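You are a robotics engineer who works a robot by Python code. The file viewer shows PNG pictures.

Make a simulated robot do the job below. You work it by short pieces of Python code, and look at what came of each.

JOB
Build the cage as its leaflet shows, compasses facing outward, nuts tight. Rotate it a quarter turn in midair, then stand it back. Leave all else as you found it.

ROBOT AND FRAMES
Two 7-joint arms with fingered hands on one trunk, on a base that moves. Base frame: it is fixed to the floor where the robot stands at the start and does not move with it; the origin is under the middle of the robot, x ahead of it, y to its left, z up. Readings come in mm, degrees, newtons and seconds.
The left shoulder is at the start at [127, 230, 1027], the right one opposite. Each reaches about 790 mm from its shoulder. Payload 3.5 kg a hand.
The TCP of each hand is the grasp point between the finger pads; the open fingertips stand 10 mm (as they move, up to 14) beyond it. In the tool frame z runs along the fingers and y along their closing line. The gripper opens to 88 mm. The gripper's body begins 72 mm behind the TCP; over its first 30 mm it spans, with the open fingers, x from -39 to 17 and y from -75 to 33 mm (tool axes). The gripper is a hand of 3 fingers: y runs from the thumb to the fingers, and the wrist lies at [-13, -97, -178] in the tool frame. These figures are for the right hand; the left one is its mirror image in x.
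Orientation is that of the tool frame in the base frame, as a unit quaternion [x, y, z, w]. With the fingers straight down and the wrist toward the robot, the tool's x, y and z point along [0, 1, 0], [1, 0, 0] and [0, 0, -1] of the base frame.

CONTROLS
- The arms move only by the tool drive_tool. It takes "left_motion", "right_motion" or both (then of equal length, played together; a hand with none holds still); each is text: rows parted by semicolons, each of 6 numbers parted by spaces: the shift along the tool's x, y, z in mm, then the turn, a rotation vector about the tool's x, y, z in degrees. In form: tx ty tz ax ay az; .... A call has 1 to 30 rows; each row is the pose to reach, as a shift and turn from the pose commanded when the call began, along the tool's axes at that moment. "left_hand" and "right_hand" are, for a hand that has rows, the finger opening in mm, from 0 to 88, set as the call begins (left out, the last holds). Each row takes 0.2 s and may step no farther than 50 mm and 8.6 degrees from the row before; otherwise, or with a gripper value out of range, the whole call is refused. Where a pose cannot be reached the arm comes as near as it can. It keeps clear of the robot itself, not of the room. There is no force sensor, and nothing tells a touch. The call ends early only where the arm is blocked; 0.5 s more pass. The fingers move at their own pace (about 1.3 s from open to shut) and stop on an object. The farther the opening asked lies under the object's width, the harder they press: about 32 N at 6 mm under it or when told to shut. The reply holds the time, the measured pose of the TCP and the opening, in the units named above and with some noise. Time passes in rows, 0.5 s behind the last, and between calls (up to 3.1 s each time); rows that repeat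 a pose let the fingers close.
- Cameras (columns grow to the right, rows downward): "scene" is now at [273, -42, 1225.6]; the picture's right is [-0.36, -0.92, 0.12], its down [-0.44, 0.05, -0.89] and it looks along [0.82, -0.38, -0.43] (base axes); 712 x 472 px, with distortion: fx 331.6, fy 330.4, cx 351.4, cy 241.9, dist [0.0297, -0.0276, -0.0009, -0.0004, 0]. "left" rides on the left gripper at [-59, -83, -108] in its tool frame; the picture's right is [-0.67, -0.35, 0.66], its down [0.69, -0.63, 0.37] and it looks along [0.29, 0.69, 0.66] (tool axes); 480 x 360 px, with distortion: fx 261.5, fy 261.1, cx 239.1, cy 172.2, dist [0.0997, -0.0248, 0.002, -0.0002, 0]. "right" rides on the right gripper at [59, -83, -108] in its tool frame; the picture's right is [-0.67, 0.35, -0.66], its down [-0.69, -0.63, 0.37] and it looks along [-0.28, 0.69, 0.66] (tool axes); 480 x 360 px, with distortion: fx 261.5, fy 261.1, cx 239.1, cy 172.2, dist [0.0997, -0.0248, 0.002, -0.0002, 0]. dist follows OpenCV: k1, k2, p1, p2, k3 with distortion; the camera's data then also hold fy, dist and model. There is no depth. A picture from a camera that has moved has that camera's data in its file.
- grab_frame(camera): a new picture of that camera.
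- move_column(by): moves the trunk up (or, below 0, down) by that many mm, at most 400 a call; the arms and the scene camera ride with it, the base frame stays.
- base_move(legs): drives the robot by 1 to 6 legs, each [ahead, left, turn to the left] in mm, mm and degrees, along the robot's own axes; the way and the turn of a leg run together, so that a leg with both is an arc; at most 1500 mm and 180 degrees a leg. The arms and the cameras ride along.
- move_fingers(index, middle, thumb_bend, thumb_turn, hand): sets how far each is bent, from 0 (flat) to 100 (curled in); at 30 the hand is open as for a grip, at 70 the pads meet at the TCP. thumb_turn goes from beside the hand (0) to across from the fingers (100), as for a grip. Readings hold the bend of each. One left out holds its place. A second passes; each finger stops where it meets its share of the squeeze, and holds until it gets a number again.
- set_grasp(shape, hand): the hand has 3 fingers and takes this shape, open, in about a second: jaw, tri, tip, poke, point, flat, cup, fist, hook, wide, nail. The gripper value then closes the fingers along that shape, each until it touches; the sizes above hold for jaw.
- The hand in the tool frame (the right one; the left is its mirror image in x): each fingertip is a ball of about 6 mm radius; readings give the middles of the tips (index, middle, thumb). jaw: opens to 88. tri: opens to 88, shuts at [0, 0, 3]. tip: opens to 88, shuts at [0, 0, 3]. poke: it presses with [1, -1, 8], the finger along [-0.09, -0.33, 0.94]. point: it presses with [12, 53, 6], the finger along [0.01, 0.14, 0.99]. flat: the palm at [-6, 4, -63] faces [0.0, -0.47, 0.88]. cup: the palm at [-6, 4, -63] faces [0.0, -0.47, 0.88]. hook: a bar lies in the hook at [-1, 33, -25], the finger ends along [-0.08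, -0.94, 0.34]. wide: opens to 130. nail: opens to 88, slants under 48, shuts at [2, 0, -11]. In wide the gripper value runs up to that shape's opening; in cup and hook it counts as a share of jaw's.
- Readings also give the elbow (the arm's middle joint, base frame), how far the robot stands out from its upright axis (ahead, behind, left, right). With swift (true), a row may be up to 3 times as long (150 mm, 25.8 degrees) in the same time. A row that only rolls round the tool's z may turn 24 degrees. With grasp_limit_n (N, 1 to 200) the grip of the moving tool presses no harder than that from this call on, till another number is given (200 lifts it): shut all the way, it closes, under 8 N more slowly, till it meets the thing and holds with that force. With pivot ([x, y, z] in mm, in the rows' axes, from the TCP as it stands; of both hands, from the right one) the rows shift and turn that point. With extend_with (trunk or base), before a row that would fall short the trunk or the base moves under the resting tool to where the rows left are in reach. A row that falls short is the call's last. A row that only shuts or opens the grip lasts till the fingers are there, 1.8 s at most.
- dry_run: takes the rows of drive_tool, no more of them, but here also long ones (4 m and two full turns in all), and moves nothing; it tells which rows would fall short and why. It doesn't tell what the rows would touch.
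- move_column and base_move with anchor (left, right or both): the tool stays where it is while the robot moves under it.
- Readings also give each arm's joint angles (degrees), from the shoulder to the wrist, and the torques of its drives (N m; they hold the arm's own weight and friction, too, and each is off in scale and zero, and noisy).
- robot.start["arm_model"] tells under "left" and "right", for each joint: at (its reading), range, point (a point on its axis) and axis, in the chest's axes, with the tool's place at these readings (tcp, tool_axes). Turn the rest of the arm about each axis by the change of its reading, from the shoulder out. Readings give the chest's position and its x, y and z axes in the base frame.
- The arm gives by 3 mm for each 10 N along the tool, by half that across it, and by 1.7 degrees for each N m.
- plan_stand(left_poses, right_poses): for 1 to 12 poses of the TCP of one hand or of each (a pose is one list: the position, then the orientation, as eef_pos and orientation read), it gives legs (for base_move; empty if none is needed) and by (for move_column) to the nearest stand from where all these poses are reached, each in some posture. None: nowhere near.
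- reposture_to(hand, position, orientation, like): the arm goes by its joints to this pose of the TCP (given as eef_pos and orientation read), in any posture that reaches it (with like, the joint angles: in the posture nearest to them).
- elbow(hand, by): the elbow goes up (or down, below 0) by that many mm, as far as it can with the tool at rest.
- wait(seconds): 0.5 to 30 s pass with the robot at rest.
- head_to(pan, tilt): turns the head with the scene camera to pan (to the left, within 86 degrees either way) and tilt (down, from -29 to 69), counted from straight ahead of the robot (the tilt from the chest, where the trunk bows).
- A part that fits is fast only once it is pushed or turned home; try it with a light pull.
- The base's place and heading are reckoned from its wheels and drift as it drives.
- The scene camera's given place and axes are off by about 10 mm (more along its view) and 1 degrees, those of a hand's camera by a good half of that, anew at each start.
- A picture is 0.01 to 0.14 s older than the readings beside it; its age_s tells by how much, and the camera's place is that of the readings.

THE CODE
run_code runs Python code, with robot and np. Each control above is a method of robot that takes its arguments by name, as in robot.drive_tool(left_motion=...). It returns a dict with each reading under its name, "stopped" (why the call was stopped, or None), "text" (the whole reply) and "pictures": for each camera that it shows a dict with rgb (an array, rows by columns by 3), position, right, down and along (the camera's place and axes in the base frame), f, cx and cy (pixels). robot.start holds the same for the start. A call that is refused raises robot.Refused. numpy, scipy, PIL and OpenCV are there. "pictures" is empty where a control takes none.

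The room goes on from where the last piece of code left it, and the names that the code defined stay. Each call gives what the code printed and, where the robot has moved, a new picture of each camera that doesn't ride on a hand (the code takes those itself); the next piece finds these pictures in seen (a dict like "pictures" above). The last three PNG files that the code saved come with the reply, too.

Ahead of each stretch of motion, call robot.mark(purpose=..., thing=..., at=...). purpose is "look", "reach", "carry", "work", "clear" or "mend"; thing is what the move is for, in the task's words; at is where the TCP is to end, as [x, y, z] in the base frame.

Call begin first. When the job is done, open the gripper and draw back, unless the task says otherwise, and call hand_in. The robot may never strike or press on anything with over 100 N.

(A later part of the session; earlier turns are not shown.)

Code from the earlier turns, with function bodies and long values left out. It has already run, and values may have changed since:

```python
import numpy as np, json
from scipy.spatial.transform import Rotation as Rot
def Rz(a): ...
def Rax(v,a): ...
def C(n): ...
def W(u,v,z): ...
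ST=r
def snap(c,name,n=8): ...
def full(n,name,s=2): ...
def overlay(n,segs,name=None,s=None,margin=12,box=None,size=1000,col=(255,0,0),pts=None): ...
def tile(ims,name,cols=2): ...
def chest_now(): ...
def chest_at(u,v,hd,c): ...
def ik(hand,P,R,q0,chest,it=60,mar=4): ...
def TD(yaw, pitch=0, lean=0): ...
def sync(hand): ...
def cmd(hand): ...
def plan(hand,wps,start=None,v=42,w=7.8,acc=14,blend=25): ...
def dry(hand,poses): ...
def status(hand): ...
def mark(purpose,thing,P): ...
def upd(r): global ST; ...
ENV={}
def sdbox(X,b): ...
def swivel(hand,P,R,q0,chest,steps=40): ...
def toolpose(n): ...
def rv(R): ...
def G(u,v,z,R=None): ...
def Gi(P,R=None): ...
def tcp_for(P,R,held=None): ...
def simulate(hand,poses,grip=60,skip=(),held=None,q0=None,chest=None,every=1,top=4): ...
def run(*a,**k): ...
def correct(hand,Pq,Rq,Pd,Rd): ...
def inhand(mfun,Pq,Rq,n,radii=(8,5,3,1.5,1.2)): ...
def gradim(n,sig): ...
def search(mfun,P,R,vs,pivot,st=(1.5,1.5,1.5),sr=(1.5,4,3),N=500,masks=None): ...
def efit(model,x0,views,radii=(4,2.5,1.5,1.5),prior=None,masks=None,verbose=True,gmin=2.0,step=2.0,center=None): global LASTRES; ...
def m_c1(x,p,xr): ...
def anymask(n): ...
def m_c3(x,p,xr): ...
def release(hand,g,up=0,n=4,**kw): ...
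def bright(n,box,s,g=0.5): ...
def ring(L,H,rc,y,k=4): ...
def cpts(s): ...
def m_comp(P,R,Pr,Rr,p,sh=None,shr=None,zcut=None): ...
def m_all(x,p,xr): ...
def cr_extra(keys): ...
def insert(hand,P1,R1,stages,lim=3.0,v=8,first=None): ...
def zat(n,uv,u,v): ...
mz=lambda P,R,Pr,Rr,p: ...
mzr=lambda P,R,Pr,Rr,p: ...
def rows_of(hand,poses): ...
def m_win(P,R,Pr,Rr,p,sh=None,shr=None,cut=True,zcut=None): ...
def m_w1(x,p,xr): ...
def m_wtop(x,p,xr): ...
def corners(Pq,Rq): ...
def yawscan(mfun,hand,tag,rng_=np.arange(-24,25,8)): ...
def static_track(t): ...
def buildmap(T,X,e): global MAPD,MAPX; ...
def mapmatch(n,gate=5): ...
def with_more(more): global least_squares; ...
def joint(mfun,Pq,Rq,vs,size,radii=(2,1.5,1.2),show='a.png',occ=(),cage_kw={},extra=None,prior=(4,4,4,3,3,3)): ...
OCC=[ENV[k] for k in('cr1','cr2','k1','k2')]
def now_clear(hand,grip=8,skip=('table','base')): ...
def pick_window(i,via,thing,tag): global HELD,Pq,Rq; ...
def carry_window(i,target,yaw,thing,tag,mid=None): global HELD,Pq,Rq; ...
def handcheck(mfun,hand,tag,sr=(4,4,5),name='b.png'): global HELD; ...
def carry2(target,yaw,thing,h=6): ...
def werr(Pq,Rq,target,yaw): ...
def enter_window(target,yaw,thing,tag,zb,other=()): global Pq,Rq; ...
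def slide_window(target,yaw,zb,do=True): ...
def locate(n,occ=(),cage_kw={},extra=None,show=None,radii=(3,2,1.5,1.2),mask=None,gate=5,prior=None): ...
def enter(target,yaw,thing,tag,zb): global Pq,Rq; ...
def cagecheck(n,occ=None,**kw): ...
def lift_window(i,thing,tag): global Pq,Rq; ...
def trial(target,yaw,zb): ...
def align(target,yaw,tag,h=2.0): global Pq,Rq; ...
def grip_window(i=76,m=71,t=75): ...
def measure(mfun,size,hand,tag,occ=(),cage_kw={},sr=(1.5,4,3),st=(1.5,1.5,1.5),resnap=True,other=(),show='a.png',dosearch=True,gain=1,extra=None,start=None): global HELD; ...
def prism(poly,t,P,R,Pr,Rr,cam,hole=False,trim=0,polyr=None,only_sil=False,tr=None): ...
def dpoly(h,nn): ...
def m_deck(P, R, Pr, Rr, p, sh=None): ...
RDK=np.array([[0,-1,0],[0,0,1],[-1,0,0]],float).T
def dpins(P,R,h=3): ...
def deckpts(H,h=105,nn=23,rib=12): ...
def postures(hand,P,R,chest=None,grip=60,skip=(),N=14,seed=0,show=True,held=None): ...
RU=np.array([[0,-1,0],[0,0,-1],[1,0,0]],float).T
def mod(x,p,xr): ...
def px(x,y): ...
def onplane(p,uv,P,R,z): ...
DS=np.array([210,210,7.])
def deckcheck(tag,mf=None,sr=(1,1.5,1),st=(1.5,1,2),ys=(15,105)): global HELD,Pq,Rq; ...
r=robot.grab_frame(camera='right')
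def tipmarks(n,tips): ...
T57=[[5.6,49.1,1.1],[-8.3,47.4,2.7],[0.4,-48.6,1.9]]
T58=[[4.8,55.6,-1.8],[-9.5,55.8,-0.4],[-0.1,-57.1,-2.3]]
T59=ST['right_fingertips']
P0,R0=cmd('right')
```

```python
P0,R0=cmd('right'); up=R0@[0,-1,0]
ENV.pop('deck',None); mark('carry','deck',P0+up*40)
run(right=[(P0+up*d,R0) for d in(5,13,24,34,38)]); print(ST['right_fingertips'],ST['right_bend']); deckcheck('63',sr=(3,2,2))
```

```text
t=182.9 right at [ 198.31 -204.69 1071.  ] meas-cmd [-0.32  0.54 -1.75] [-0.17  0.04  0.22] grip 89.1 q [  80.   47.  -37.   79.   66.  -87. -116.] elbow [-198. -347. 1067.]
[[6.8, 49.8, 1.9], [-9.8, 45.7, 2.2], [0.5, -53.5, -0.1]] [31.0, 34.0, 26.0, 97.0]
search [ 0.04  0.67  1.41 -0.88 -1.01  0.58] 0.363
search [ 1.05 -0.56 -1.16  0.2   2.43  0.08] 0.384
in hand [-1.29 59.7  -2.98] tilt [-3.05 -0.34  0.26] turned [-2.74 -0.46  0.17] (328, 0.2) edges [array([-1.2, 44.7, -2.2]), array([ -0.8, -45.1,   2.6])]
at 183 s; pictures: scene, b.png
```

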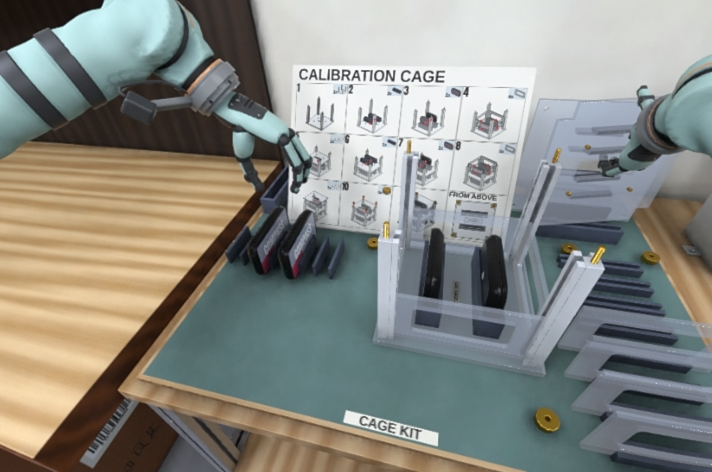

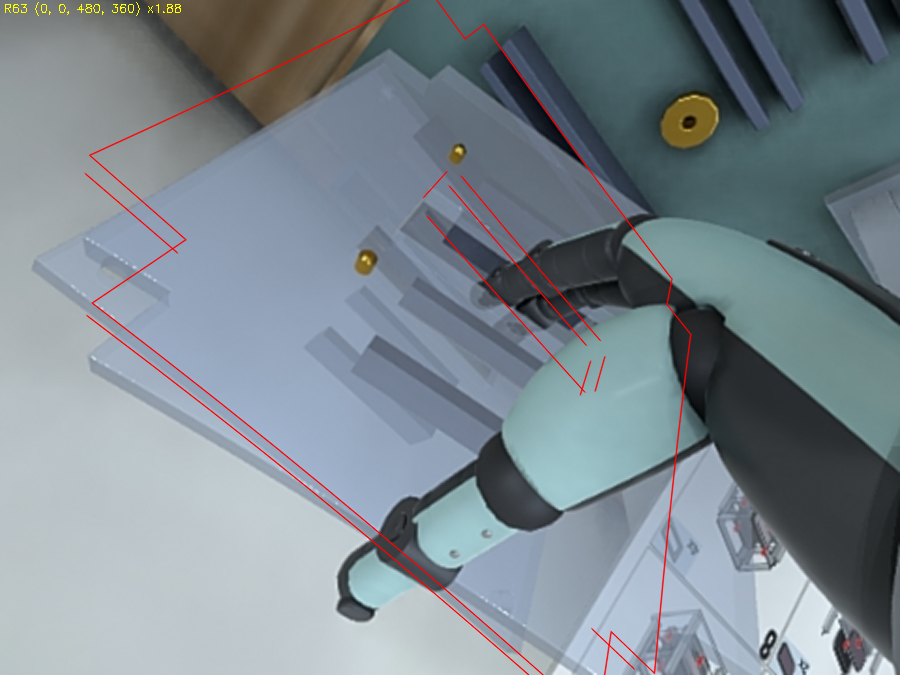

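```python
n='R63'; Pt,Rt=toolpose(n); snap('scene','S63'); res=[]
for a in(-24,-18,-12,12,18,24):
    Ra=Rax([0,1,0],a)@RU.T@RDK; c=(Pt+Rt@np.array([-2,58,-2]),Rt@Ra)
    c=search(m_deck,*c,[n,'S63'],Pt,st=(2,1.5,2),sr=(2,3,3),N=500); a_,b_,H=inhand(m_deck,*c,n,radii=(3,2,1.5)); k,r=LASTRES[n]; res.append((k/r,a_,b_,H)); print(a,k,r,H[0],rv(H[1]@(RU.T@RDK).T))
_,Pq,Rq,HELD=max(res,key=lambda t:t[0])
tile([overlay(v,m_deck(Pq,Rq,Pq,Rq,C(v)),size=800,margin=20) for v in[n,'S63']],'a.png',2)
X=deckpts((Pq,Rq)); print(X.min(0),X.max(0),sorted((round(float(sdbox(X,b).min())),k) for k,b in ENV.items())[:4])
```

```text
search [-0.87 -1.9   0.1   0.07  1.8  -6.48] 0.633
-24 586 0.1 [-1.32 58.95 -4.42] [ -1.54 -16.56  -0.64]
search [ 0.64  1.05 -1.53 -1.1   1.47 -2.46] 0.711
-18 578 0.12 [-1.37 59.07 -4.22] [ -1.61 -16.52  -0.66]
search [-1.87  1.72 -0.4  -0.93  0.75  3.64] 0.719
-12 589 0.11 [-1.33 58.96 -4.41] [ -1.55 -16.56  -0.64]
search [ 1.97 -0.34 -0.62 -6.67  2.72  4.12] 0.36
12 346 0.52 [ 5.65 59.   -2.22] [-2.42  7.77 -7.39]
search [-1.7   1.03 -0.7  -4.56  4.5   4.15] 0.321
18 292 0.22 [ 1.66 59.19 -6.92] [-4.61 13.79 -4.98]
search [-0.72 -2.17 -0.21 -5.41  5.45  8.45] 0.332
24 296 0.36 [ 6.52 57.23 -9.01] [-4.15 15.73 -6.66]
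[ 152.69 -307.3   906.36] [ 225.91 -101.95 1116.74] [(26, 'leaflet'), (32, 'lid'), (37, 'table'), (47, 'postBR')]
at 183 s; pictures: a.png
```

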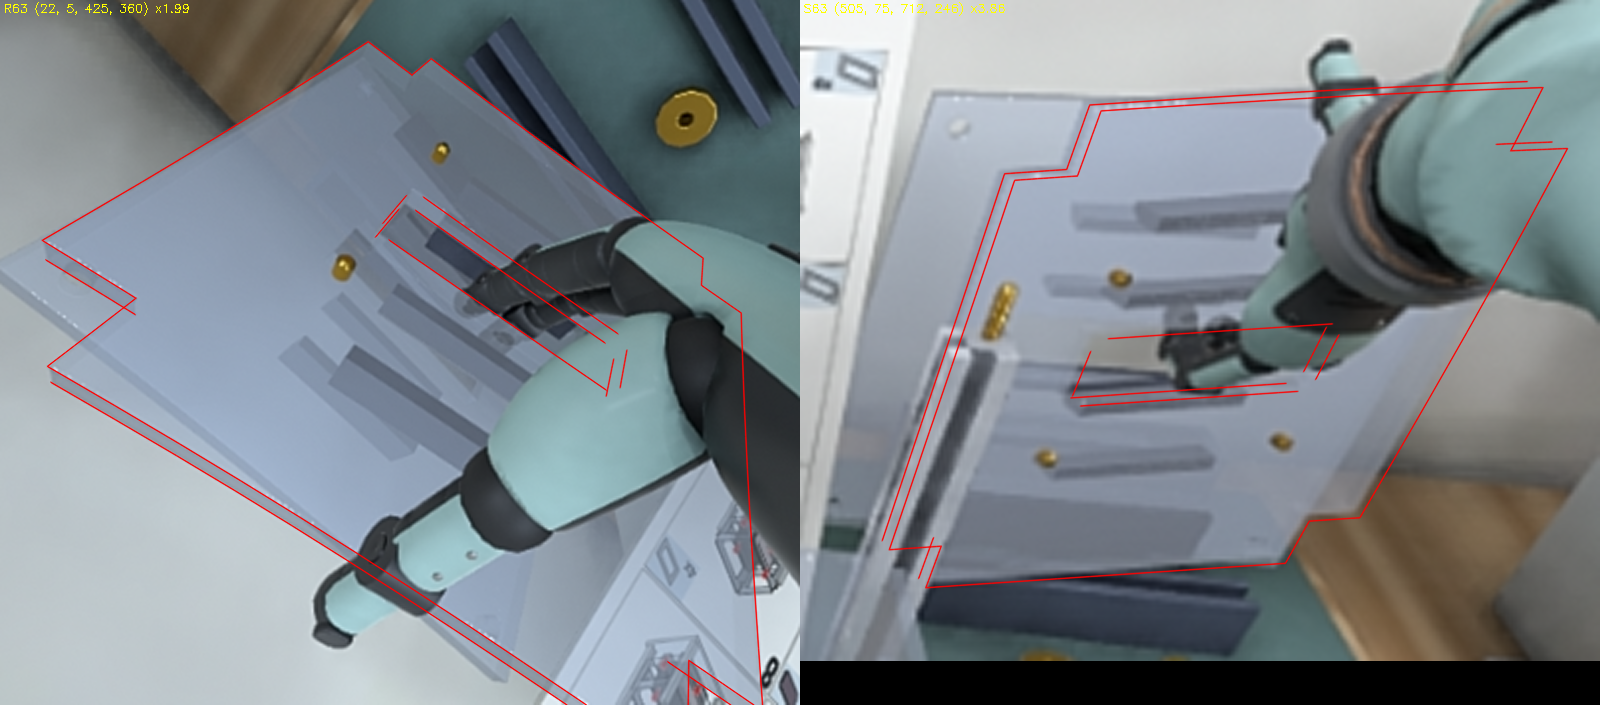

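```python
P0,R0=cmd('right'); p=plan('right',[(P0+[-15,0,175],R0,32)],acc=8)
simulate('right',p,92,held=deckpts(HELD),top=5); assert dry('right',p)
mark('carry','deck',P0+[-15,0,175]); run(right=p); print(ST['right_fingertips'],ST['right_bend']); deckcheck('64',sr=(1.5,3,1.5))
```

```text
sim 9 rows, ik err 0.0 q [ 101.   45.  -33.   64.   80. -103. -120.] elbow [-186. -308. 1169.] [(25, 'held', 'leaflet', 0), (30, 'held', 'lid', 0), (40, 'held', 'postBR', 5), (43, 'held', 'studBR', 6), (49, 'held', 'table', 0)]
dry right 9 every row is in reach
t=185.2 right at [ 182.53 -204.43 1248.6 ] meas-cmd [-1.1   0.81  0.85] [-0.17  0.04  0.22] grip 88.8 q [ 102.   46.  -34.   66.   81. -104. -118.] elbow [-184. -311. 1173.]
[[6.8, 49.8, 1.9], [-9.8, 45.7, 2.2], [0.5, -53.5, -0.1]] [31.0, 34.0, 26.0, 97.0]
search [ 0.06 -0.12 -0.01 -0.03  0.37  1.04] 0.74
search [-0.54  0.5   0.21 -0.22  0.02  0.41] 0.737
in hand [-1.18 58.98 -4.58] tilt [ -1.74 -17.42  -0.72] turned [-0.19 -0.86 -0.1 ] (582, 0.08) edges [array([-1.4, 44. , -4.2]), array([ -3. , -46. ,  -1.6])]
at 185 s; pictures: scene, b.png
```

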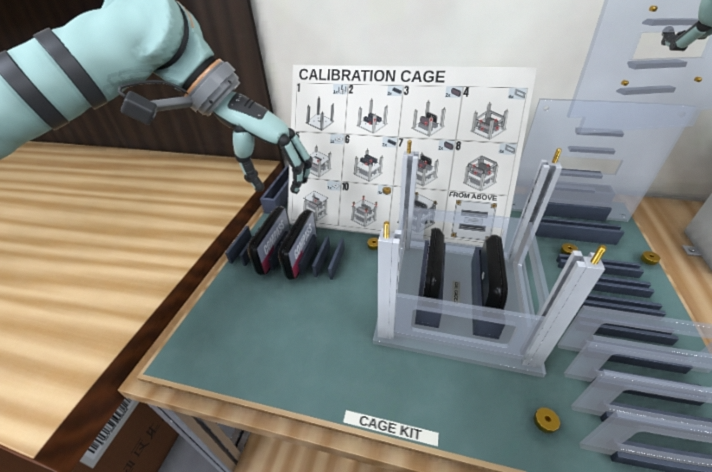

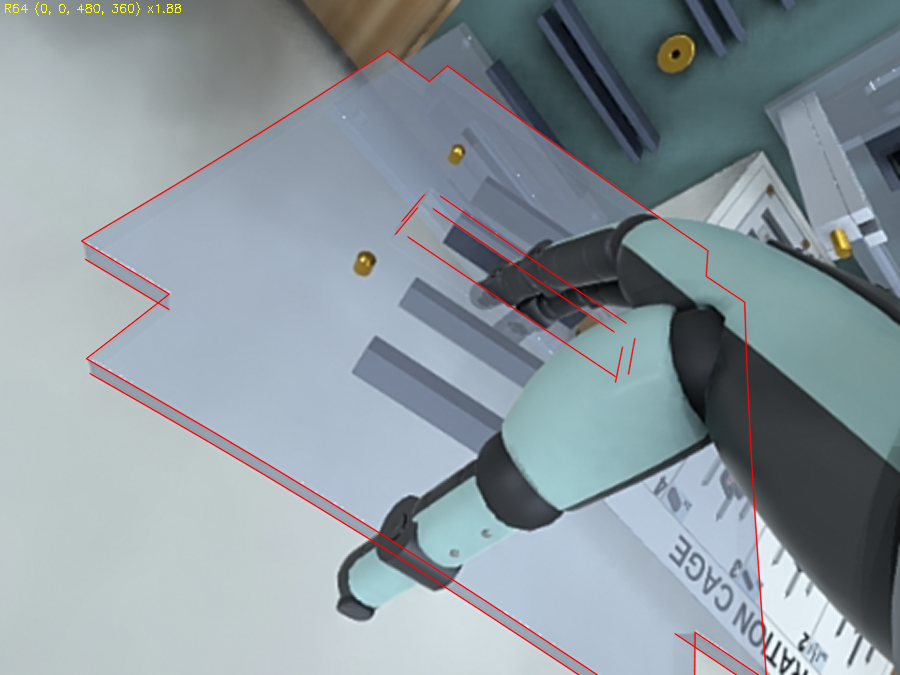

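```python
Pt,Rt=tcp_for(*G(0,0,1112,Rz(180))); P0,R0=cmd('right'); print(Pt,rv(Rt@TD(90).T))
def slerp(Ra,Rb,f): return Rot.from_rotvec(Rot.from_matrix(Rb@Ra.T).as_rotvec()*f).as_matrix()@Ra
p=plan('right',[([105,-150,1255],slerp(R0,Rt,.5)),(Pt+[10,-10,50],Rt),(Pt,Rt,15)],blend=40,w=5.5,v=30,acc=6)
q=simulate('right',p,92,held=deckpts(HELD),top=6); print(dry('right',p))
p4=plan('right',[(Pt-[0,0,1112-967.5],Rt)],start=p[-1]); q=simulate('right',p4,92,q0=q,top=6)
for P,R in p[::3]:
    X=deckpts(HELD)@R.T+P; print(np.round(X.min(0)),np.round(X.max(0)))
```

```text
[  -2.47  -56.72 1111.09] [-1.76 17.42 -0.6 ]
sim 30 rows, ik err 35.2 q [ 117.   20.  -28.    4.  158. -160.   10.] elbow [-183. -159. 1214.] [(27, 'held', 'studBR', 3), (31, 'held', 'studBL', 29), (31, 'held', 'studFL', 29), (31, 'held', 'studFR', 29), (42, 'held', 'postBR', 2), (51, 'held', 'postBL', 29)]
dry right 30 right hand would fall short: row 10, 11, 12, 13, 14, 15, 16, 17, 18, 19, 20, 21, 22, 23, 24, 25, 26, 27, 28, 29, 30 (row 10: the arm is stretched; short by 6.0 mm and 4.0 degrees; another posture of the arm reaches the last pose; with extend_with the robot looks for a place from which the rows are in reach)
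False
sim 6 rows, ik err 55.1 q [ 103.   15.  -30.    4.  140. -140.  -15.] elbow [-168. -157. 1133.] [(7, 'thumb1', 'wR', 5), (14, 'neck', 'postBR', 5), (17, 'mid1', 'k1', 5), (19, 'neck', 'studBR', 5), (25, 'mid0', 'k2', 5), (28, 'elb', 'studFR', 5)]
[ 137. -304. 1083.] [ 213. -100. 1295.]
[ 121. -297. 1078.] [ 188.  -74. 1306.]
[  86. -285. 1081.] [ 169.  -38. 1317.]
[  35. -267. 1093.] [ 172.   -6. 1322.]
[  -9. -244. 1114.] [ 174.   19. 1320.]
[ -48. -215. 1124.] [ 170.   47. 1292.]
[ -76. -184. 1134.] [ 160.   72. 1255.]
[ -91. -151. 1146.] [ 142.   88. 1214.]
[ -95. -119. 1147.] [ 120.   97. 1173.]
[-101. -107. 1117.] [ 109.  104. 1135.]
at 185 s; pictures: scene
```

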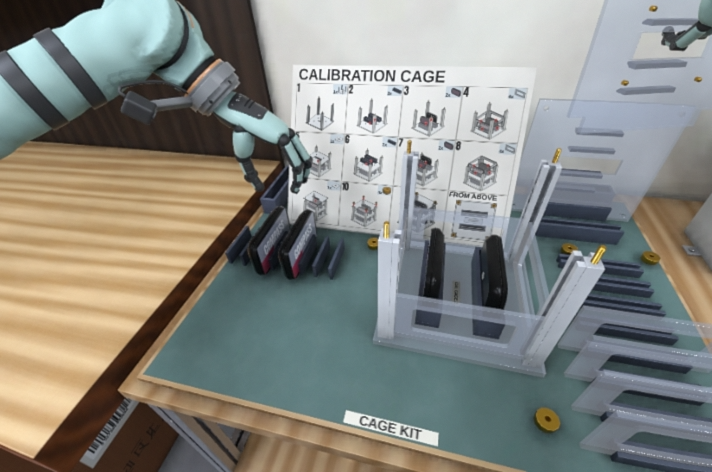

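```python
for mid in([40,-170,1250],[10,-170,1240]):
    p=plan('right',[(mid,slerp(R0,Rt,.4)),(Pt+[-10,-20,40],Rt),(Pt,Rt,15)],blend=35,w=6,v=32,acc=6)
    q=simulate('right',p,92,held=deckpts(HELD),top=6); print(dry('right',p[:30]))
    p4=plan('right',[(Pt-[0,0,1112-967.5],Rt)],start=p[-1]); q=simulate('right',p4,92,q0=q,top=6)
postures('right',Pt,Rt,grip=92,N=6);
```

```text
sim 28 rows, ik err 37.7 q [  98.   31.  -27.   50.  158. -146.   24.] elbow [-166. -246. 1135.] [(18, 'held', 'studBR', 3), (20, 'held', 'studFR', 12), (31, 'held', 'studBL', 27), (31, 'held', 'studFL', 27), (36, 'held', 'postBR', 2), (39, 'held', 'postFR', 12)]
dry right 28 right hand would fall short: row 15, 16, 17, 18, 19, 20, 21, 22, 23, 24, 25, 26, 27, 28 (row 15: joint 5 at its end (1 is at the shoulder); short by 7.0 mm and 3.0 degrees; another posture of the arm reaches the last pose; with extend_with the robot looks for a place from which the rows are in reach)
False
sim 6 rows, ik err 0.0 q [  78.   25.  -19.   62.  137. -139.   14.] elbow [-179. -253. 1020.] [(7, 'thumb1', 'wR', 5), (13, 'upper', 'win1', 5), (14, 'neck', 'postBR', 5), (17, 'mid1', 'k1', 5), (19, 'neck', 'studBR', 5), (22, 'upper', 'win2', 5)]
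sim 28 rows, ik err 39.8 q [  98.   31.  -27.   50.  158. -146.   24.] elbow [-166. -246. 1135.] [(13, 'held', 'studFR', 12), (15, 'held', 'studBR', 3), (31, 'held', 'postFR', 12), (31, 'held', 'studBL', 27), (31, 'held', 'studFL', 27), (33, 'held', 'postBR', 2)]
dry right 28 right hand would fall short: row 15, 16, 17, 18, 19, 20, 21, 22, 23, 24, 25, 26, 27, 28 (row 15: joint 5 at its end (1 is at the shoulder); short by 4.0 mm and 3.0 degrees; another posture of the arm reaches the last pose; with extend_with the robot looks for a place from which the rows are in reach)
False
sim 6 rows, ik err 0.0 q [  78.   25.  -19.   62.  137. -139.   14.] elbow [-179. -253. 1020.] [(7, 'thumb1', 'wR', 5), (13, 'upper', 'win1', 5), (14, 'neck', 'postBR', 5), (17, 'mid1', 'k1', 5), (19, 'neck', 'studBR', 5), (22, 'upper', 'win2', 5)]
 family 27
    [  97.   28.  -18.   50. -157.  157.   78.] elbow [-164. -233. 1125.] [(86, 'thumb1', 'postFR'), (88, 'thumb1', 'studFR')]
    [  99.   33.  -31.   50. -134.  143.   89.] elbow [-167. -250. 1139.] [(86, 'thumb1', 'postFR'), (88, 'thumb1', 'studFR')]
    [ 103.   38.  -47.   50. -111.  131.   95.] elbow [-172. -265. 1162.] [(86, 'thumb1', 'postFR'), (88, 'thumb1', 'studFR')]
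    [110.  42. -66.  50. -89. 120.  97.] elbow [-181. -274. 1191.] [(86, 'thumb1', 'postFR'), (88, 'thumb1', 'studFR')]
    [118.  44. -87.  50. -68. 112.  95.] elbow [-191. -272. 1224.] [(86, 'thumb1', 'postFR'), (88, 'thumb1', 'studFR')]
    [ 126.   43. -109.   50.  -48.  107.   90.] elbow [-202. -259. 1254.] [(86, 'thumb1', 'postFR'), (88, 'thumb1', 'studFR')]
    [ 134.   39. -131.   50.  -29.  106.   81.] elbow [-212. -235. 1279.] [(86, 'thumb1', 'postFR'), (88, 'thumb1', 'studFR')]
    [ 137.   35. -142.   50.  -20.  107.   76.] elbow [-216. -219. 1288.] [(86, 'thumb1', 'postFR'), (88, 'thumb1', 'studFR')]
 family 4
    [ 135.    2.  135.   50.  -18. -159.  -22.] elbow [-217.  -89. 1245.] [(86, 'thumb1', 'postFR'), (88, 'thumb1', 'studFR')]
    [ 136.    3.  137.   50.  -23. -156.  -25.] elbow [-218.  -92. 1249.] [(86, 'thumb1', 'postFR'), (88, 'thumb1', 'studFR')]
    [ 137.    4.  140.   50.  -29. -152.  -28.] elbow [-219.  -94. 1253.] [(86, 'thumb1', 'postFR'), (88, 'thumb1', 'studFR')]
    [ 138.    5.  144.   50.  -35. -149.  -31.] elbow [-220.  -98. 1257.] [(86, 'thumb1', 'postFR'), (88, 'thumb1', 'studFR')]
    [ 138.    5.  144.   50.  -35. -149.  -31.] elbow [-220.  -98. 1257.] [(86, 'thumb1', 'postFR'), (88, 'thumb1', 'studFR')]
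at 185 s; pictures: scene
```

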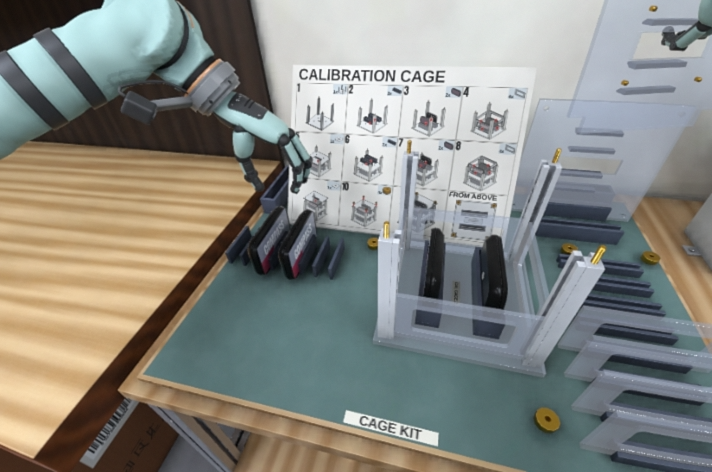

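```python
ch0=chest_now(); print(ch0[0],rv(ch0[1]),chest_at(-559,22,0,80)[0],rv(chest_at(-559,22,0,80)[1]))
def chest_mod(du=0,dv=0,hd=0,dc=0,c0=80,b=(-559,22)):
    a=chest_at(b[0],b[1],0,c0); n=chest_at(b[0]+du,b[1]+dv,hd,c0+dc); return ch0[0]+n[0]-a[0],n[1]@a[1].T@ch0[1]
def famrange(hand,P,R,q0,ch,grip=92,skip=()):
    q,e1,e2,pts=ik(hand,P,R,q0,ch,it=60)
    if e1>1 or e2>.5: return None
    f=swivel(hand,P,R,q,ch); return [(np.round(x[0]).astype(int).tolist(),round(x[1][3][2])) for x in(f[0],f[-1])]
qh=[98,31,-27,50,150,-140,24]
for kw in[{},dict(dc=50),dict(dc=100),dict(dc=50,du=25),dict(dv=-80),dict(dv=-80,dc=50,du=20),dict(dv=-150,dc=50,du=20)]:
    ch=chest_mod(**kw); print(kw)
    for dz in(30,0,-145): print('   ',dz,famrange('right',Pt+[0,0,dz],Rt,qh,ch))
```

```text
[-523.47   25.43 1100.1 ] [-0.   11.71 -0.12] [-523.67   22.   1097.  ] [ 0.   12.43  0.  ]
{}
    30 None
    0 [([97, 26, -15, 50, 159, -161, 37], 1122), ([102, 37, -42, 50, 162, -133, 13], 1156)]
    -145 [([76, 16, -3, 62, 139, -161, 30], 1001), ([97, 45, -74, 63, 160, -96, -19], 1129)]
{'dc': 50}
    30 [([93, 21, -9, 40, 149, -162, 29], 1178), ([99, 32, -45, 41, 159, -132, 4], 1211)]
    0 [([88, 20, -9, 45, 145, -158, 25], 1151), ([98, 35, -56, 45, 162, -121, -4], 1206)]
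    -145 [([72, 7, 11, 50, 115, -159, 12], 1050), ([89, 36, -75, 51, 158, -96, -27], 1155)]
{'dc': 100}
    30 [([88, 14, 3, 34, 128, -158, 16], 1213), ([95, 29, -55, 34, 159, -124, -9], 1252)]
    0 [([84, 12, 7, 37, 123, -159, 15], 1188), ([93, 30, -61, 37, 160, -117, -15], 1240)]
    -145 [([73, 7, 12, 33, 91, -135, -18], 1121), ([101, 1, 145, 33, -52, -114, -59], 1212)]
{'dc': 50, 'du': 25}
    30 [([88, 24, -13, 55, 156, -160, 37], 1151), ([96, 39, -49, 55, 161, -124, 6], 1206)]
    0 [([83, 23, -12, 58, 151, -157, 33], 1127), ([96, 42, -60, 59, 162, -113, -3], 1207)]
    -145 [([66, 11, 0, 62, 127, -157, 20], 1023), ([92, 43, -83, 64, 161, -86, -29], 1175)]
{'dv': -80}
    30 [([108, 14, -4, 33, 140, -158, 32], 1167), ([113, 25, -49, 33, 162, -130, 9], 1196)]
    0 [([102, 13, -4, 41, 139, -158, 33], 1132), ([109, 28, -52, 41, 159, -123, 6], 1177)]
    -145 [([81, 3, 7, 55, 119, -158, 25], 1012), ([101, 33, -75, 56, 158, -92, -17], 1130)]
{'dv': -80, 'dc': 50, 'du': 20}
    30 [([94, 9, 0, 44, 135, -160, 34], 1164), ([103, 28, -58, 45, 160, -116, 0], 1225)]
    0 [([89, 7, 3, 48, 132, -162, 34], 1136), ([102, 30, -64, 49, 160, -108, -5], 1217)]
    -145 [([73, -2, 11, 53, 103, -150, 11], 1043), ([96, 30, -85, 54, 162, -84, -27], 1174)]
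{'dv': -150, 'dc': 50, 'du': 20}
    30 [([105, -1, 20, 24, 97, -144, 12], 1210), ([126, -4, 140, 25, -32, -130, -20], 1261)]
    0 [([99, -3, 17, 32, 99, -146, 14], 1174), ([126, -7, 144, 32, -37, -126, -28], 1256)]
    -145 [([80, -6, 8, 40, 89, -130, -3], 1077), ([97, 17, -81, 40, 159, -87, -24], 1162)]
at 185 s; pictures: none, as the robot has not moved
```

```python
ch=chest_mod(dc=50); q0=ik('right',P0+[0,0,50],R0,ST['right_joint angles'],ch)[0]; print(q0)
for mid,f,e in(([30,-180,1262],.4,[-15,-25,35]),([20,-160,1255],.45,[-15,-20,30]),([40,-150,1255],.45,[-15,-15,25])):
    p=plan('right',[(mid,slerp(R0,Rt,f)),(Pt+e,slerp(R0,Rt,.9)),(Pt,Rt,15)],blend=35,w=6,v=32,acc=6,start=(P0+[0,0,50],R0))
    q=simulate('right',p,92,held=deckpts(HELD),top=4,chest=ch,q0=q0)
    p4=plan('right',[(Pt-[0,0,1112-967.5],Rt)],start=p[-1]); q=simulate('right',p4,92,q0=q,top=6,chest=ch)
q=q0
for P,R in p[::2]:
    q,e1,e2,pts=ik('right',P,R,q,ch,it=10,mar=2); print(np.round(q),round(e1,1))
```

```text
[ 101.24   44.42  -42.7    56.28   81.71  -93.35 -124.3 ]
sim 28 rows, ik err 0.0 q [  97.   35.  -55.   45.  161. -122.   -3.] elbow [-192. -259. 1203.] [(21, 'held', 'studFR', 13), (31, 'held', 'studBL', 27), (31, 'held', 'studBR', 27), (31, 'held', 'studFL', 25)]
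sim 6 rows, ik err 0.0 q [  82.   33.  -54.   51.  145. -107.  -17.] elbow [-196. -273. 1119.] [(7, 'thumb1', 'wR', 5), (14, 'neck', 'postBR', 5), (17, 'mid1', 'k1', 5), (19, 'neck', 'studBR', 5), (25, 'mid0', 'k2', 5), (30, 'mid1', 'k2', 4)]
sim 28 rows, ik err 0.0 q [  98.   35.  -57.   45.  162. -121.   -4.] elbow [-192. -260. 1206.] [(25, 'held', 'studFR', 12), (29, 'held', 'studFL', 25), (31, 'held', 'studBL', 27), (31, 'held', 'studBR', 27)]
sim 6 rows, ik err 0.0 q [  82.   33.  -56.   51.  146. -106.  -18.] elbow [-196. -274. 1123.] [(7, 'thumb1', 'wR', 5), (14, 'neck', 'postBR', 5), (17, 'mid1', 'k1', 5), (19, 'neck', 'studBR', 5), (25, 'mid0', 'k2', 5), (30, 'mid1', 'k2', 4)]
sim 28 rows, ik err 0.0 q [  98.   35.  -57.   45.  162. -121.   -4.] elbow [-192. -260. 1206.] [(27, 'held', 'studFL', 24), (27, 'held', 'studFR', 13), (31, 'held', 'studBL', 27), (31, 'held', 'studBR', 27)]
sim 6 rows, ik err 0.0 q [  82.   33.  -56.   51.  146. -106.  -18.] elbow [-196. -274. 1123.] [(7, 'thumb1', 'wR', 5), (14, 'neck', 'postBR', 5), (17, 'mid1', 'k1', 5), (19, 'neck', 'studBR', 5), (25, 'mid0', 'k2', 5), (30, 'mid1', 'k2', 4)]
[ 102.   44.  -43.   57.   83.  -95. -122.] 0.0
[ 103.   44.  -43.   58.   87. -103. -112.] 0.0
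[ 105.   43.  -44.   59.   95. -115.  -96.] 0.0
[ 107.   42.  -46.   58.  107. -126.  -79.] 0.0
[ 110.   41.  -49.   57.  121. -135.  -62.] 0.0
[ 112.   42.  -54.   56.  135. -140.  -47.] 0.0
[ 114.   41.  -58.   54.  145. -140.  -36.] 0.0
[ 113.   40.  -61.   51.  152. -139.  -28.] 0.0
[ 111.   40.  -63.   50.  158. -136.  -21.] 0.0
[ 104.   37.  -51.   51.  157. -140.   -7.] 0.0
[ 100.   37.  -50.   53.  158. -134.   -2.] 0.0
[  98.   37.  -50.   53.  158. -130.   -1.] 0.0
[  96.   36.  -49.   50.  158. -128.   -0.] 0.0
[  96.   34.  -49.   46.  158. -126.   -0.] 0.0
at 185 s; pictures: none, as the robot has not moved
```

```python
mark('carry','deck',Pt)
r=robot.move_column(by=65,anchor='right'); upd(r); print(r['stopped']); sync('right'); sync('left'); status('right'); status('left'); print(ST['right_fingertips'],ST['right_bend'],chest_now()[0])
deckcheck('65',sr=(1.5,3,1.5))
Pt,Rt=tcp_for(*G(0,0,1110,Rz(180))); P0,R0=cmd('right')
p=plan('right',[([50,-155,1252],slerp(R0,Rt,.45)),(Pt+[-10,-15,28],slerp(R0,Rt,.9)),(Pt,Rt,15)],blend=35,w=6,v=32,acc=6)
q=simulate('right',p,92,held=deckpts(HELD),top=4); print(dry('right',p+[(Pt-[0,0,142],Rt)]))
```

```text
None
right cmd [ 182.65 -204.64 1247.91] meas-cmd [-0.05  0.69 -0.91] [-0.17  0.04  0.21]
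left cmd [ -20.16  260.12 1125.81] meas-cmd [ 1.61  0.13 -1.61] [-0.1  -0.03 -0.06]
t=186.8 right at [ 182.69 -203.94 1247.  ] meas-cmd [ 0.04  0.69 -0.91] [-0.16  0.06  0.21] grip 88.7 q [  89.   43.  -35.   67.   74.  -94. -121.] elbow [-212. -316. 1201.]
t=186.8 left at [ -18.54  260.06 1124.2 ] meas-cmd [ 1.61 -0.06 -1.61] [-0.1  -0.02 -0.06] grip 36.7 q [  80.   66.  -44.   79.  148. -104.  -13.] elbow [-273.  469. 1204.]
[[6.8, 49.8, 1.9], [-9.8, 45.7, 2.2], [0.5, -53.5, -0.1]] [31.0, 34.0, 26.0, 97.0] [-548.35   23.75 1170.3 ]
search [-0.34  0.52  0.08 -0.13  0.21  1.1 ] 0.728
search [ 0.3  -0.18 -0.11 -0.02  0.36  1.4 ] 0.722
in hand [-1.09 59.09 -4.76] tilt [ -1.96 -18.74  -0.78] turned [-0.22 -1.32 -0.07] (590, 0.08) edges [array([-1.4, 44.1, -4.3]), array([ -3.1, -45.8,  -1.5])]
sim 28 rows, ik err 0.0 q [  96.   33.  -55.   43.  160. -122.   -5.] elbow [-193. -254. 1211.] [(19, 'held', 'studBR', 3), (23, 'held', 'studFR', 14), (27, 'held', 'studFL', 24), (29, 'held', 'studBL', 27)]
dry right 29 every row is in reach
True
at 187 s; pictures: scene, b.png
```

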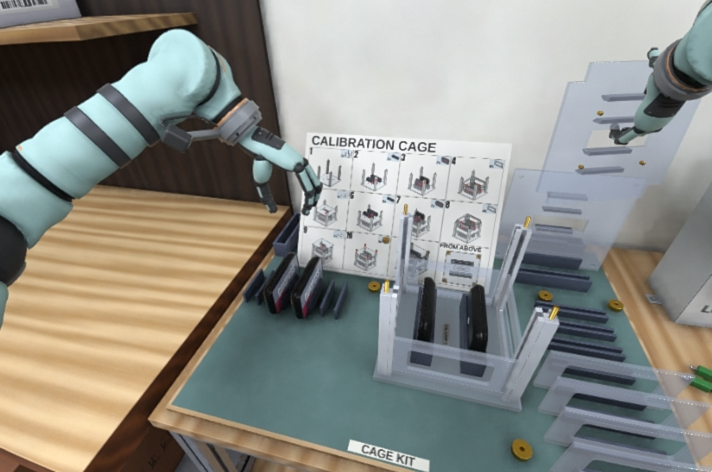

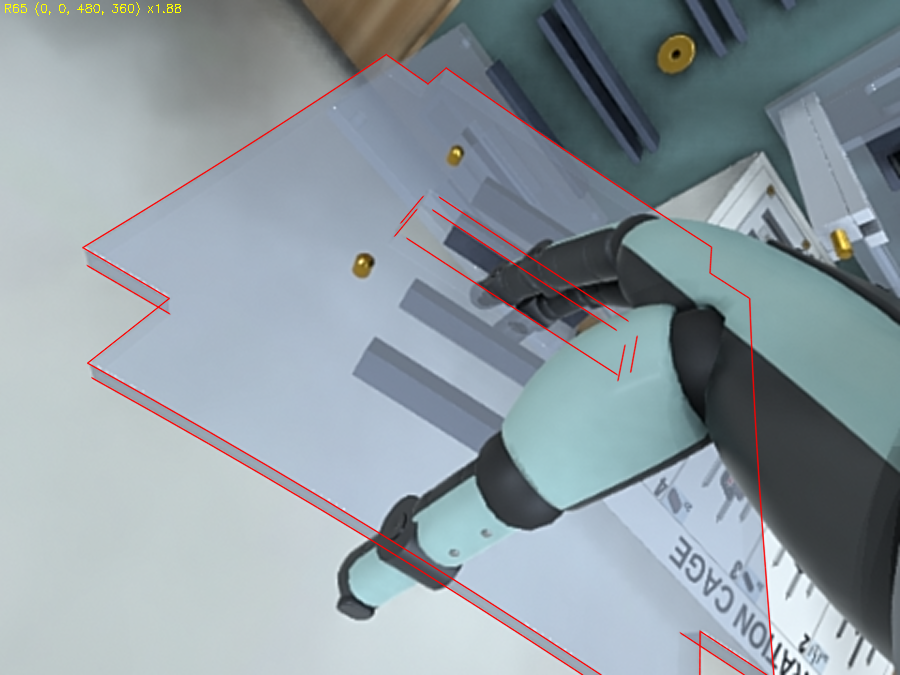

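```python
run(right=p); print(ST['right_fingertips'],ST['right_bend']); deckcheck('66',sr=(1.5,4,1.5))
print(OCC)
```

```text
t=193.4 right at [  -1.35  -57.8  1111.2 ] meas-cmd [ 1.18 -0.96  2.01] [-0.03 -0.16  0.05] grip 80.0 q [  93.   32.  -45.   45.  155. -127.    2.] elbow [-192. -255. 1199.]
[[8.3, 41.8, -0.1], [-10.8, 43.8, 3.4], [0.7, -52.8, 0.1]] [39.0, 35.0, 27.0, 97.0]
search [-0.61 -0.49 -2.73 -0.95 -6.01  0.2 ] 0.43
search [ 0.63  0.48 -1.44 -1.75 -5.75  0.79] 0.435
in hand [-2.67 59.9  -2.59] tilt [ -0.11 -23.42  -1.63] turned [ 1.91 -4.71 -0.45] (290, 0.18) edges [array([-3.1, 44.9, -2.6]), array([ -5.6, -45.1,  -3. ])]
[(array([  0.64, -37.95, 897.  ]), array([[ 1., -0.,  0.],
       [ 0.,  1.,  0.],
       [ 0.,  0.,  1.]]), array([146,  34,  38])), (array([  0.36,  42.05, 897.  ]), array([[ 1., -0.,  0.],
       [ 0.,  1.,  0.],
       [ 0.,  0.,  1.]]), array([146,  34,  38])), (array([  0.64, -38.55, 924.3 ]), array([[ 1., -0.,  0.],
       [ 0.,  1.,  0.],
       [ 0.,  0.,  1.]]), array([132,  21,  77])), (array([  0.66,  42.35, 924.3 ]), array([[ 1., -0.,  0.],
       [ 0.,  1.,  0.],
       [ 0.,  0.,  1.]]), array([132,  21,  77]))]
at 193 s; pictures: scene, b.png
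```

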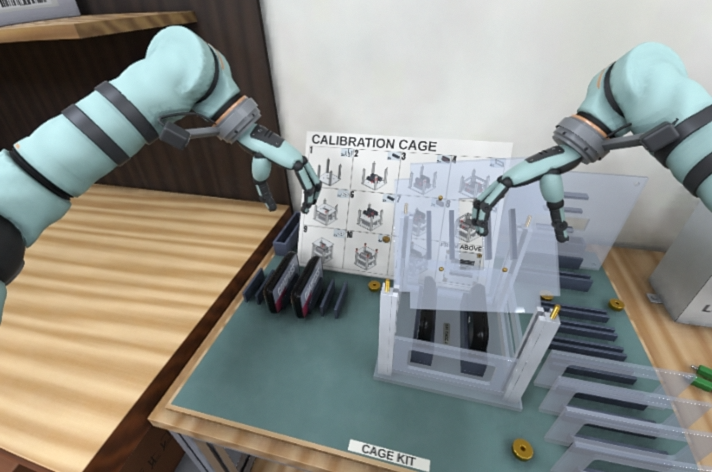

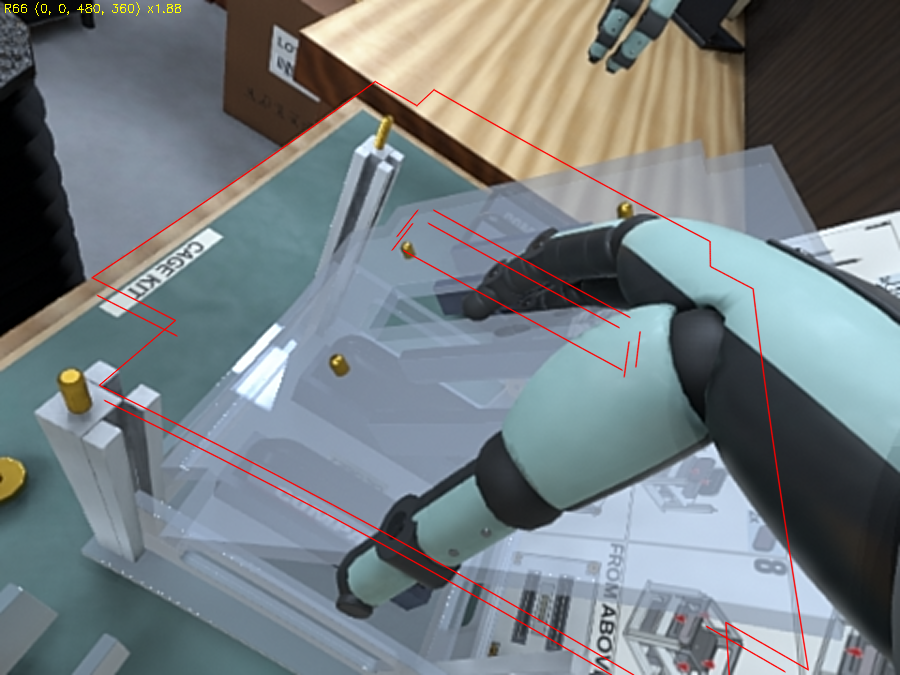

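```python
snap('right','R67'); snap('scene','S67'); snap('left','L67'); n='R67'; Pt,Rt=toolpose(n); res=[]
for a in(-45,-52,-58,-64,-70):
    Ra=Rax([0,1,0],a)@RU.T@RDK; c=(Pt+Rt@np.array([-3,59,-4]),Rt@Ra)
    c=search(m_deck,*c,[n,'S67'],Pt,st=(3,3,3),sr=(4,4,4),N=900); a_,b_,H=inhand(m_deck,*c,n,radii=(3,2,1.5)); k,r=LASTRES[n]; res.append((k/r,a_,b_,H)); print(a,k,r,H[0],rv(H[1]@(RU.T@RDK).T))
_,Pq,Rq,HELD=max(res,key=lambda t:t[0])
tile([overlay(v,m_deck(Pq,Rq,Pq,Rq,C(v)),size=900,margin=20,pts=dpins(Pq,Rq,10)) for v in[n,'S67']],'a.png',2); full('L67','b.png',2)
X=deckpts((Pq,Rq)); print(Pq,rv(Rq@Rz(180).T),X.min(0),X.max(0),sorted((round(float(sdbox(X,b).min())),k) for k,b in ENV.items())[:4])
```

```text
search [-8.79 -0.48 -4.74 -1.75  3.63  7.21] 0.469
-45 345 0.38 [10.58 57.8   6.72] [  1.79 -41.63  -7.47]
search [ -1.13  -0.26  -2.53  -4.67 -11.16   5.54] 0.636
-52 474 0.21 [ 1.92 58.73  7.17] [  3.34 -64.64  -5.66]
search [ 1.27 -1.36 -5.41 -3.36 -5.46  6.39] 0.723
-58 602 0.14 [ 0.45 57.    7.29] [  2.36 -64.56  -6.34]
search [-0.65 -1.82 -6.12 -3.49 -0.47  5.55] 0.727
-64 602 0.14 [ 0.45 57.    7.29] [  2.36 -64.56  -6.34]
search [ 1.36 -1.08 -4.66 -3.91  6.7   5.48] 0.692
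-70 604 0.14 [ 0.45 57.    7.29] [  2.36 -64.56  -6.34]
[  -5.79   -0.37 1103.4 ] [ -3.35 -45.72   6.94] [ -87.65 -115.19 1018.69] [  76.07  114.45 1188.12] [(8, 'postFR'), (9, 'postFL'), (28, 'studFR'), (30, 'studFL')]
at 193 s; pictures: a.png, b.png
```

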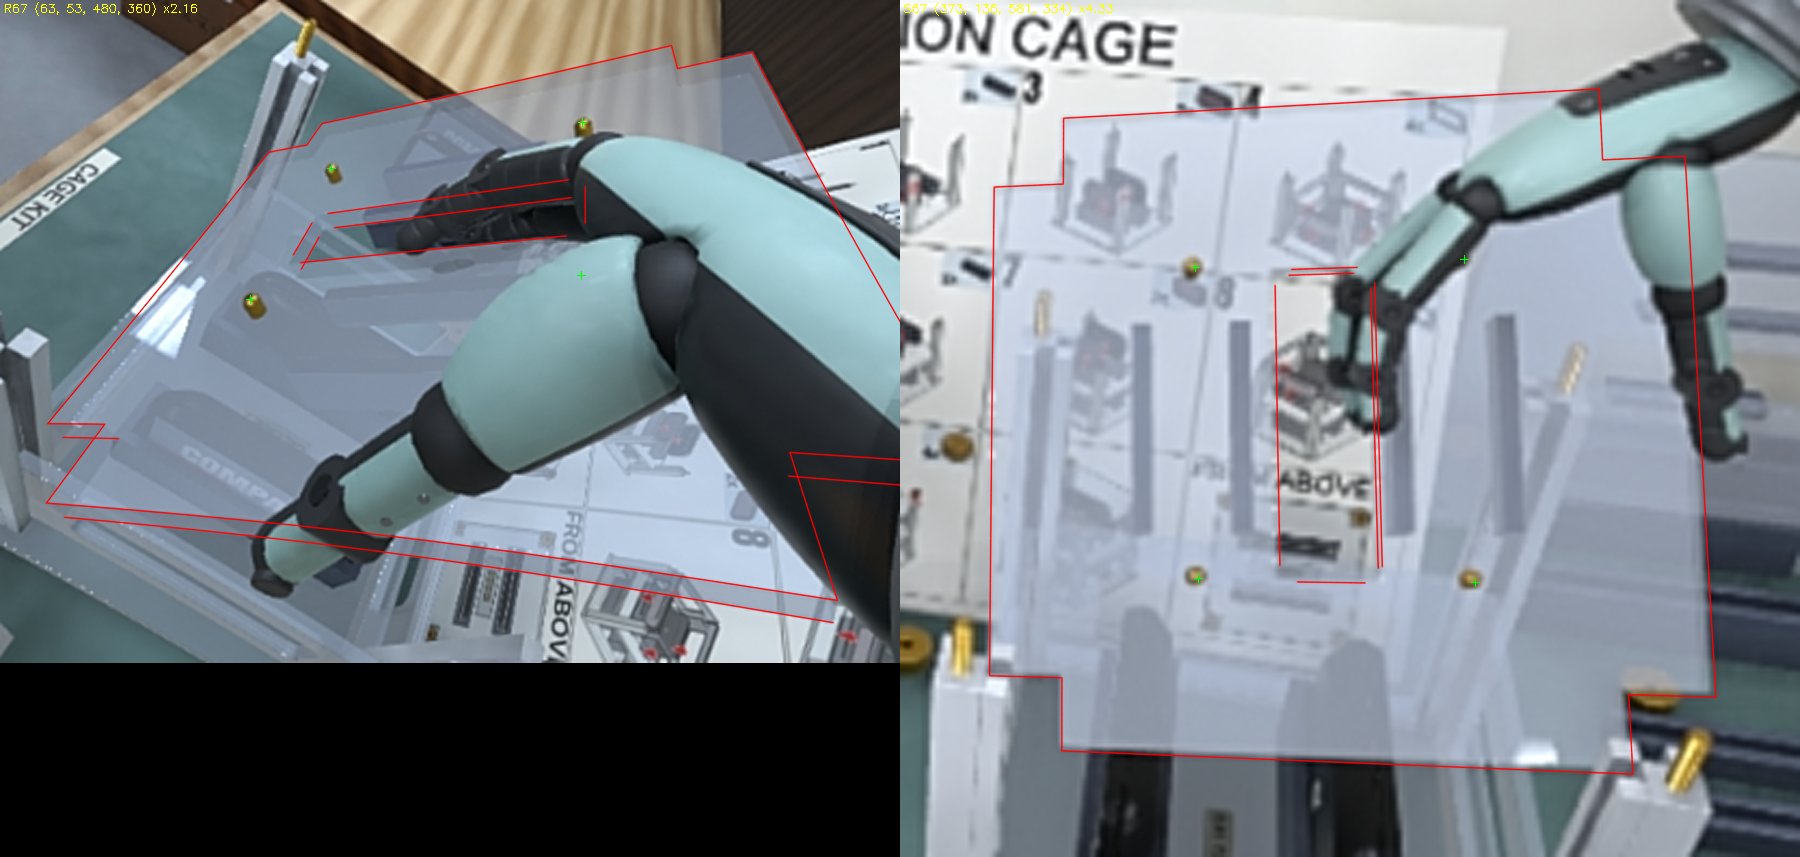

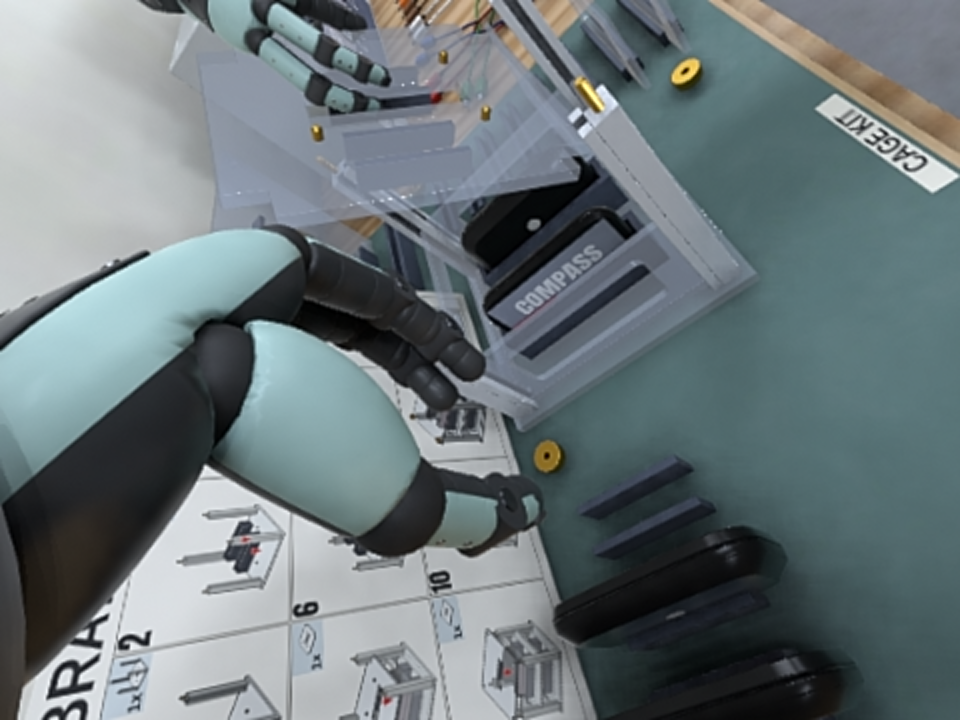

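```python
def deck_pose(th,gap=1.0,zf=None,ztop=964.0):
    """deck tilted by th (front down), ears 'gap' from the front posts, underside resting on the front window (or front corner at zf)"""
    s,c=np.sin(np.radians(th)),np.cos(np.radians(th)); uc=-83.05+gap+82*c+3.5*s; uf=uc-105*c+3.5*s
    z0=(ztop-max(0,-97.05-uf)*s/c) if zf is None else zf
    return G(uc,0,z0+105*s+3.5*c,Rax([0,1,0],-th)@Rz(180))
def dreport(Pq,Rq):
    Pr,Rr=Gi(Pq,Rq); f=lambda x,y,z:Pr+Rr@np.array([x,y,z],float); th=np.degrees(np.arcsin(-Rr[2,0]))
    print(' tilt %.1f roll %.1f'%(th,np.degrees(np.arcsin(Rr[2,1]))),'centre',Pr,'\n front corners R/L',f(105,82,-3.5),f(105,-82,-3.5),'\n front ears',f(82,94,3.5),f(82,-94,3.5),'\n rear corners',f(-105,82,-3.5),f(-105,-82,-3.5)); return th
Pq,Rq=measure(m_deck,DS,'right','67',OCC,resnap=False,dosearch=False,other=('left',)); dreport(Pq,Rq)
P0,R0=cmd('right')
for th in(45,40,35):
    P1,R1=correct('right',Pq,Rq,*deck_pose(th,gap=21,zf=970)); P2,R2=correct('right',Pq,Rq,*deck_pose(th)); print(th,P1,P2,rv(R1@TD(90).T))
    p=plan('right',[(P0+[12,0,-15],slerp(R0,R1,.5),8),(P1,R1,12),(P2,R2,6)],w=2.5,blend=10); simulate('right',p,85,held=deckpts(HELD),top=7); dry('right',p[:30])
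```

```text
part in cage [  -4.15   -1.47 1101.55] [  67.39   -5.03 -159.55] | res {'R67': 0.18, 'S67': 0.19, 'L67': 0.18, 'R67#': 0.27, 'S67#': 0.17, 'L67#': 0.18} map [46, 224, 76] | dv [[1.8, 0.7, 1.4, 0.0, -0.0, -0.1], [-0.4, -0.0, 0.3, -0.0, 0.0, -0.0], [-0.1, -0.6, 0.5, -0.0, 0.0, 0.0]]
in hand [ 0.37 57.    7.22] turned [0.05 0.03 0.04]
 tilt 45.3 roll 5.7 centre [  -4.15   -1.47 1101.55] 
 front corners R/L [ -67.26  -96.49 1032.63] [ -81.25   66.11 1016.42] 
 front ears [ -55.35 -105.33 1055.04] [ -71.39   81.06 1036.45] 
 rear corners [  77.98  -69.11 1181.81] [  63.99   93.49 1165.6 ]
45 [  -4.93  -55.6  1048.67] [ -24.93  -55.64 1042.67] [ 4.42 19.63 -4.62]
sim 17 rows, ik err 0.0 q [  77.   37.  -41.   64.  145. -111.   -2.] elbow [-207. -302. 1127.] [(-2, 'held', 'wF', 16), (0, 'held', 'postFL', 16), (0, 'held', 'postFR', 13), (9, 'held', 'wR', 13), (10, 'held', 'wL', 13), (13, 'held', 'k1', 12), (13, 'held', 'k2', 12)]
dry right 17 every row is in reach
40 [  -0.24  -55.59 1042.45] [ -20.24  -55.63 1036.45] [ 4.21 24.62 -4.82]
sim 21 rows, ik err 0.0 q [  79.   34.  -42.   55.  150. -115.   -1.] elbow [-201. -286. 1131.] [(0, 'held', 'postFL', 20), (0, 'held', 'postFR', 17), (0, 'held', 'wF', 19), (9, 'held', 'wR', 17), (10, 'held', 'wL', 17), (15, 'held', 'k1', 16), (17, 'held', 'k2', 15)]
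dry right 21 every row is in reach
35 [   3.98  -55.58 1035.7 ] [ -16.02  -55.62 1029.7 ] [ 4.   29.62 -5.02]
sim 27 rows, ik err 0.0 q [  81.   31.  -44.   46.  154. -120.   -0.] elbow [-196. -266. 1136.] [(-1, 'held', 'postFL', 26), (0, 'held', 'postFR', 23), (0, 'held', 'wF', 25), (9, 'held', 'wR', 23), (10, 'held', 'wL', 23), (16, 'held', 'k1', 22), (16, 'held', 'studBL', 23)]
dry right 27 every row is in reach
at 193 s; pictures: scene, a.png
```

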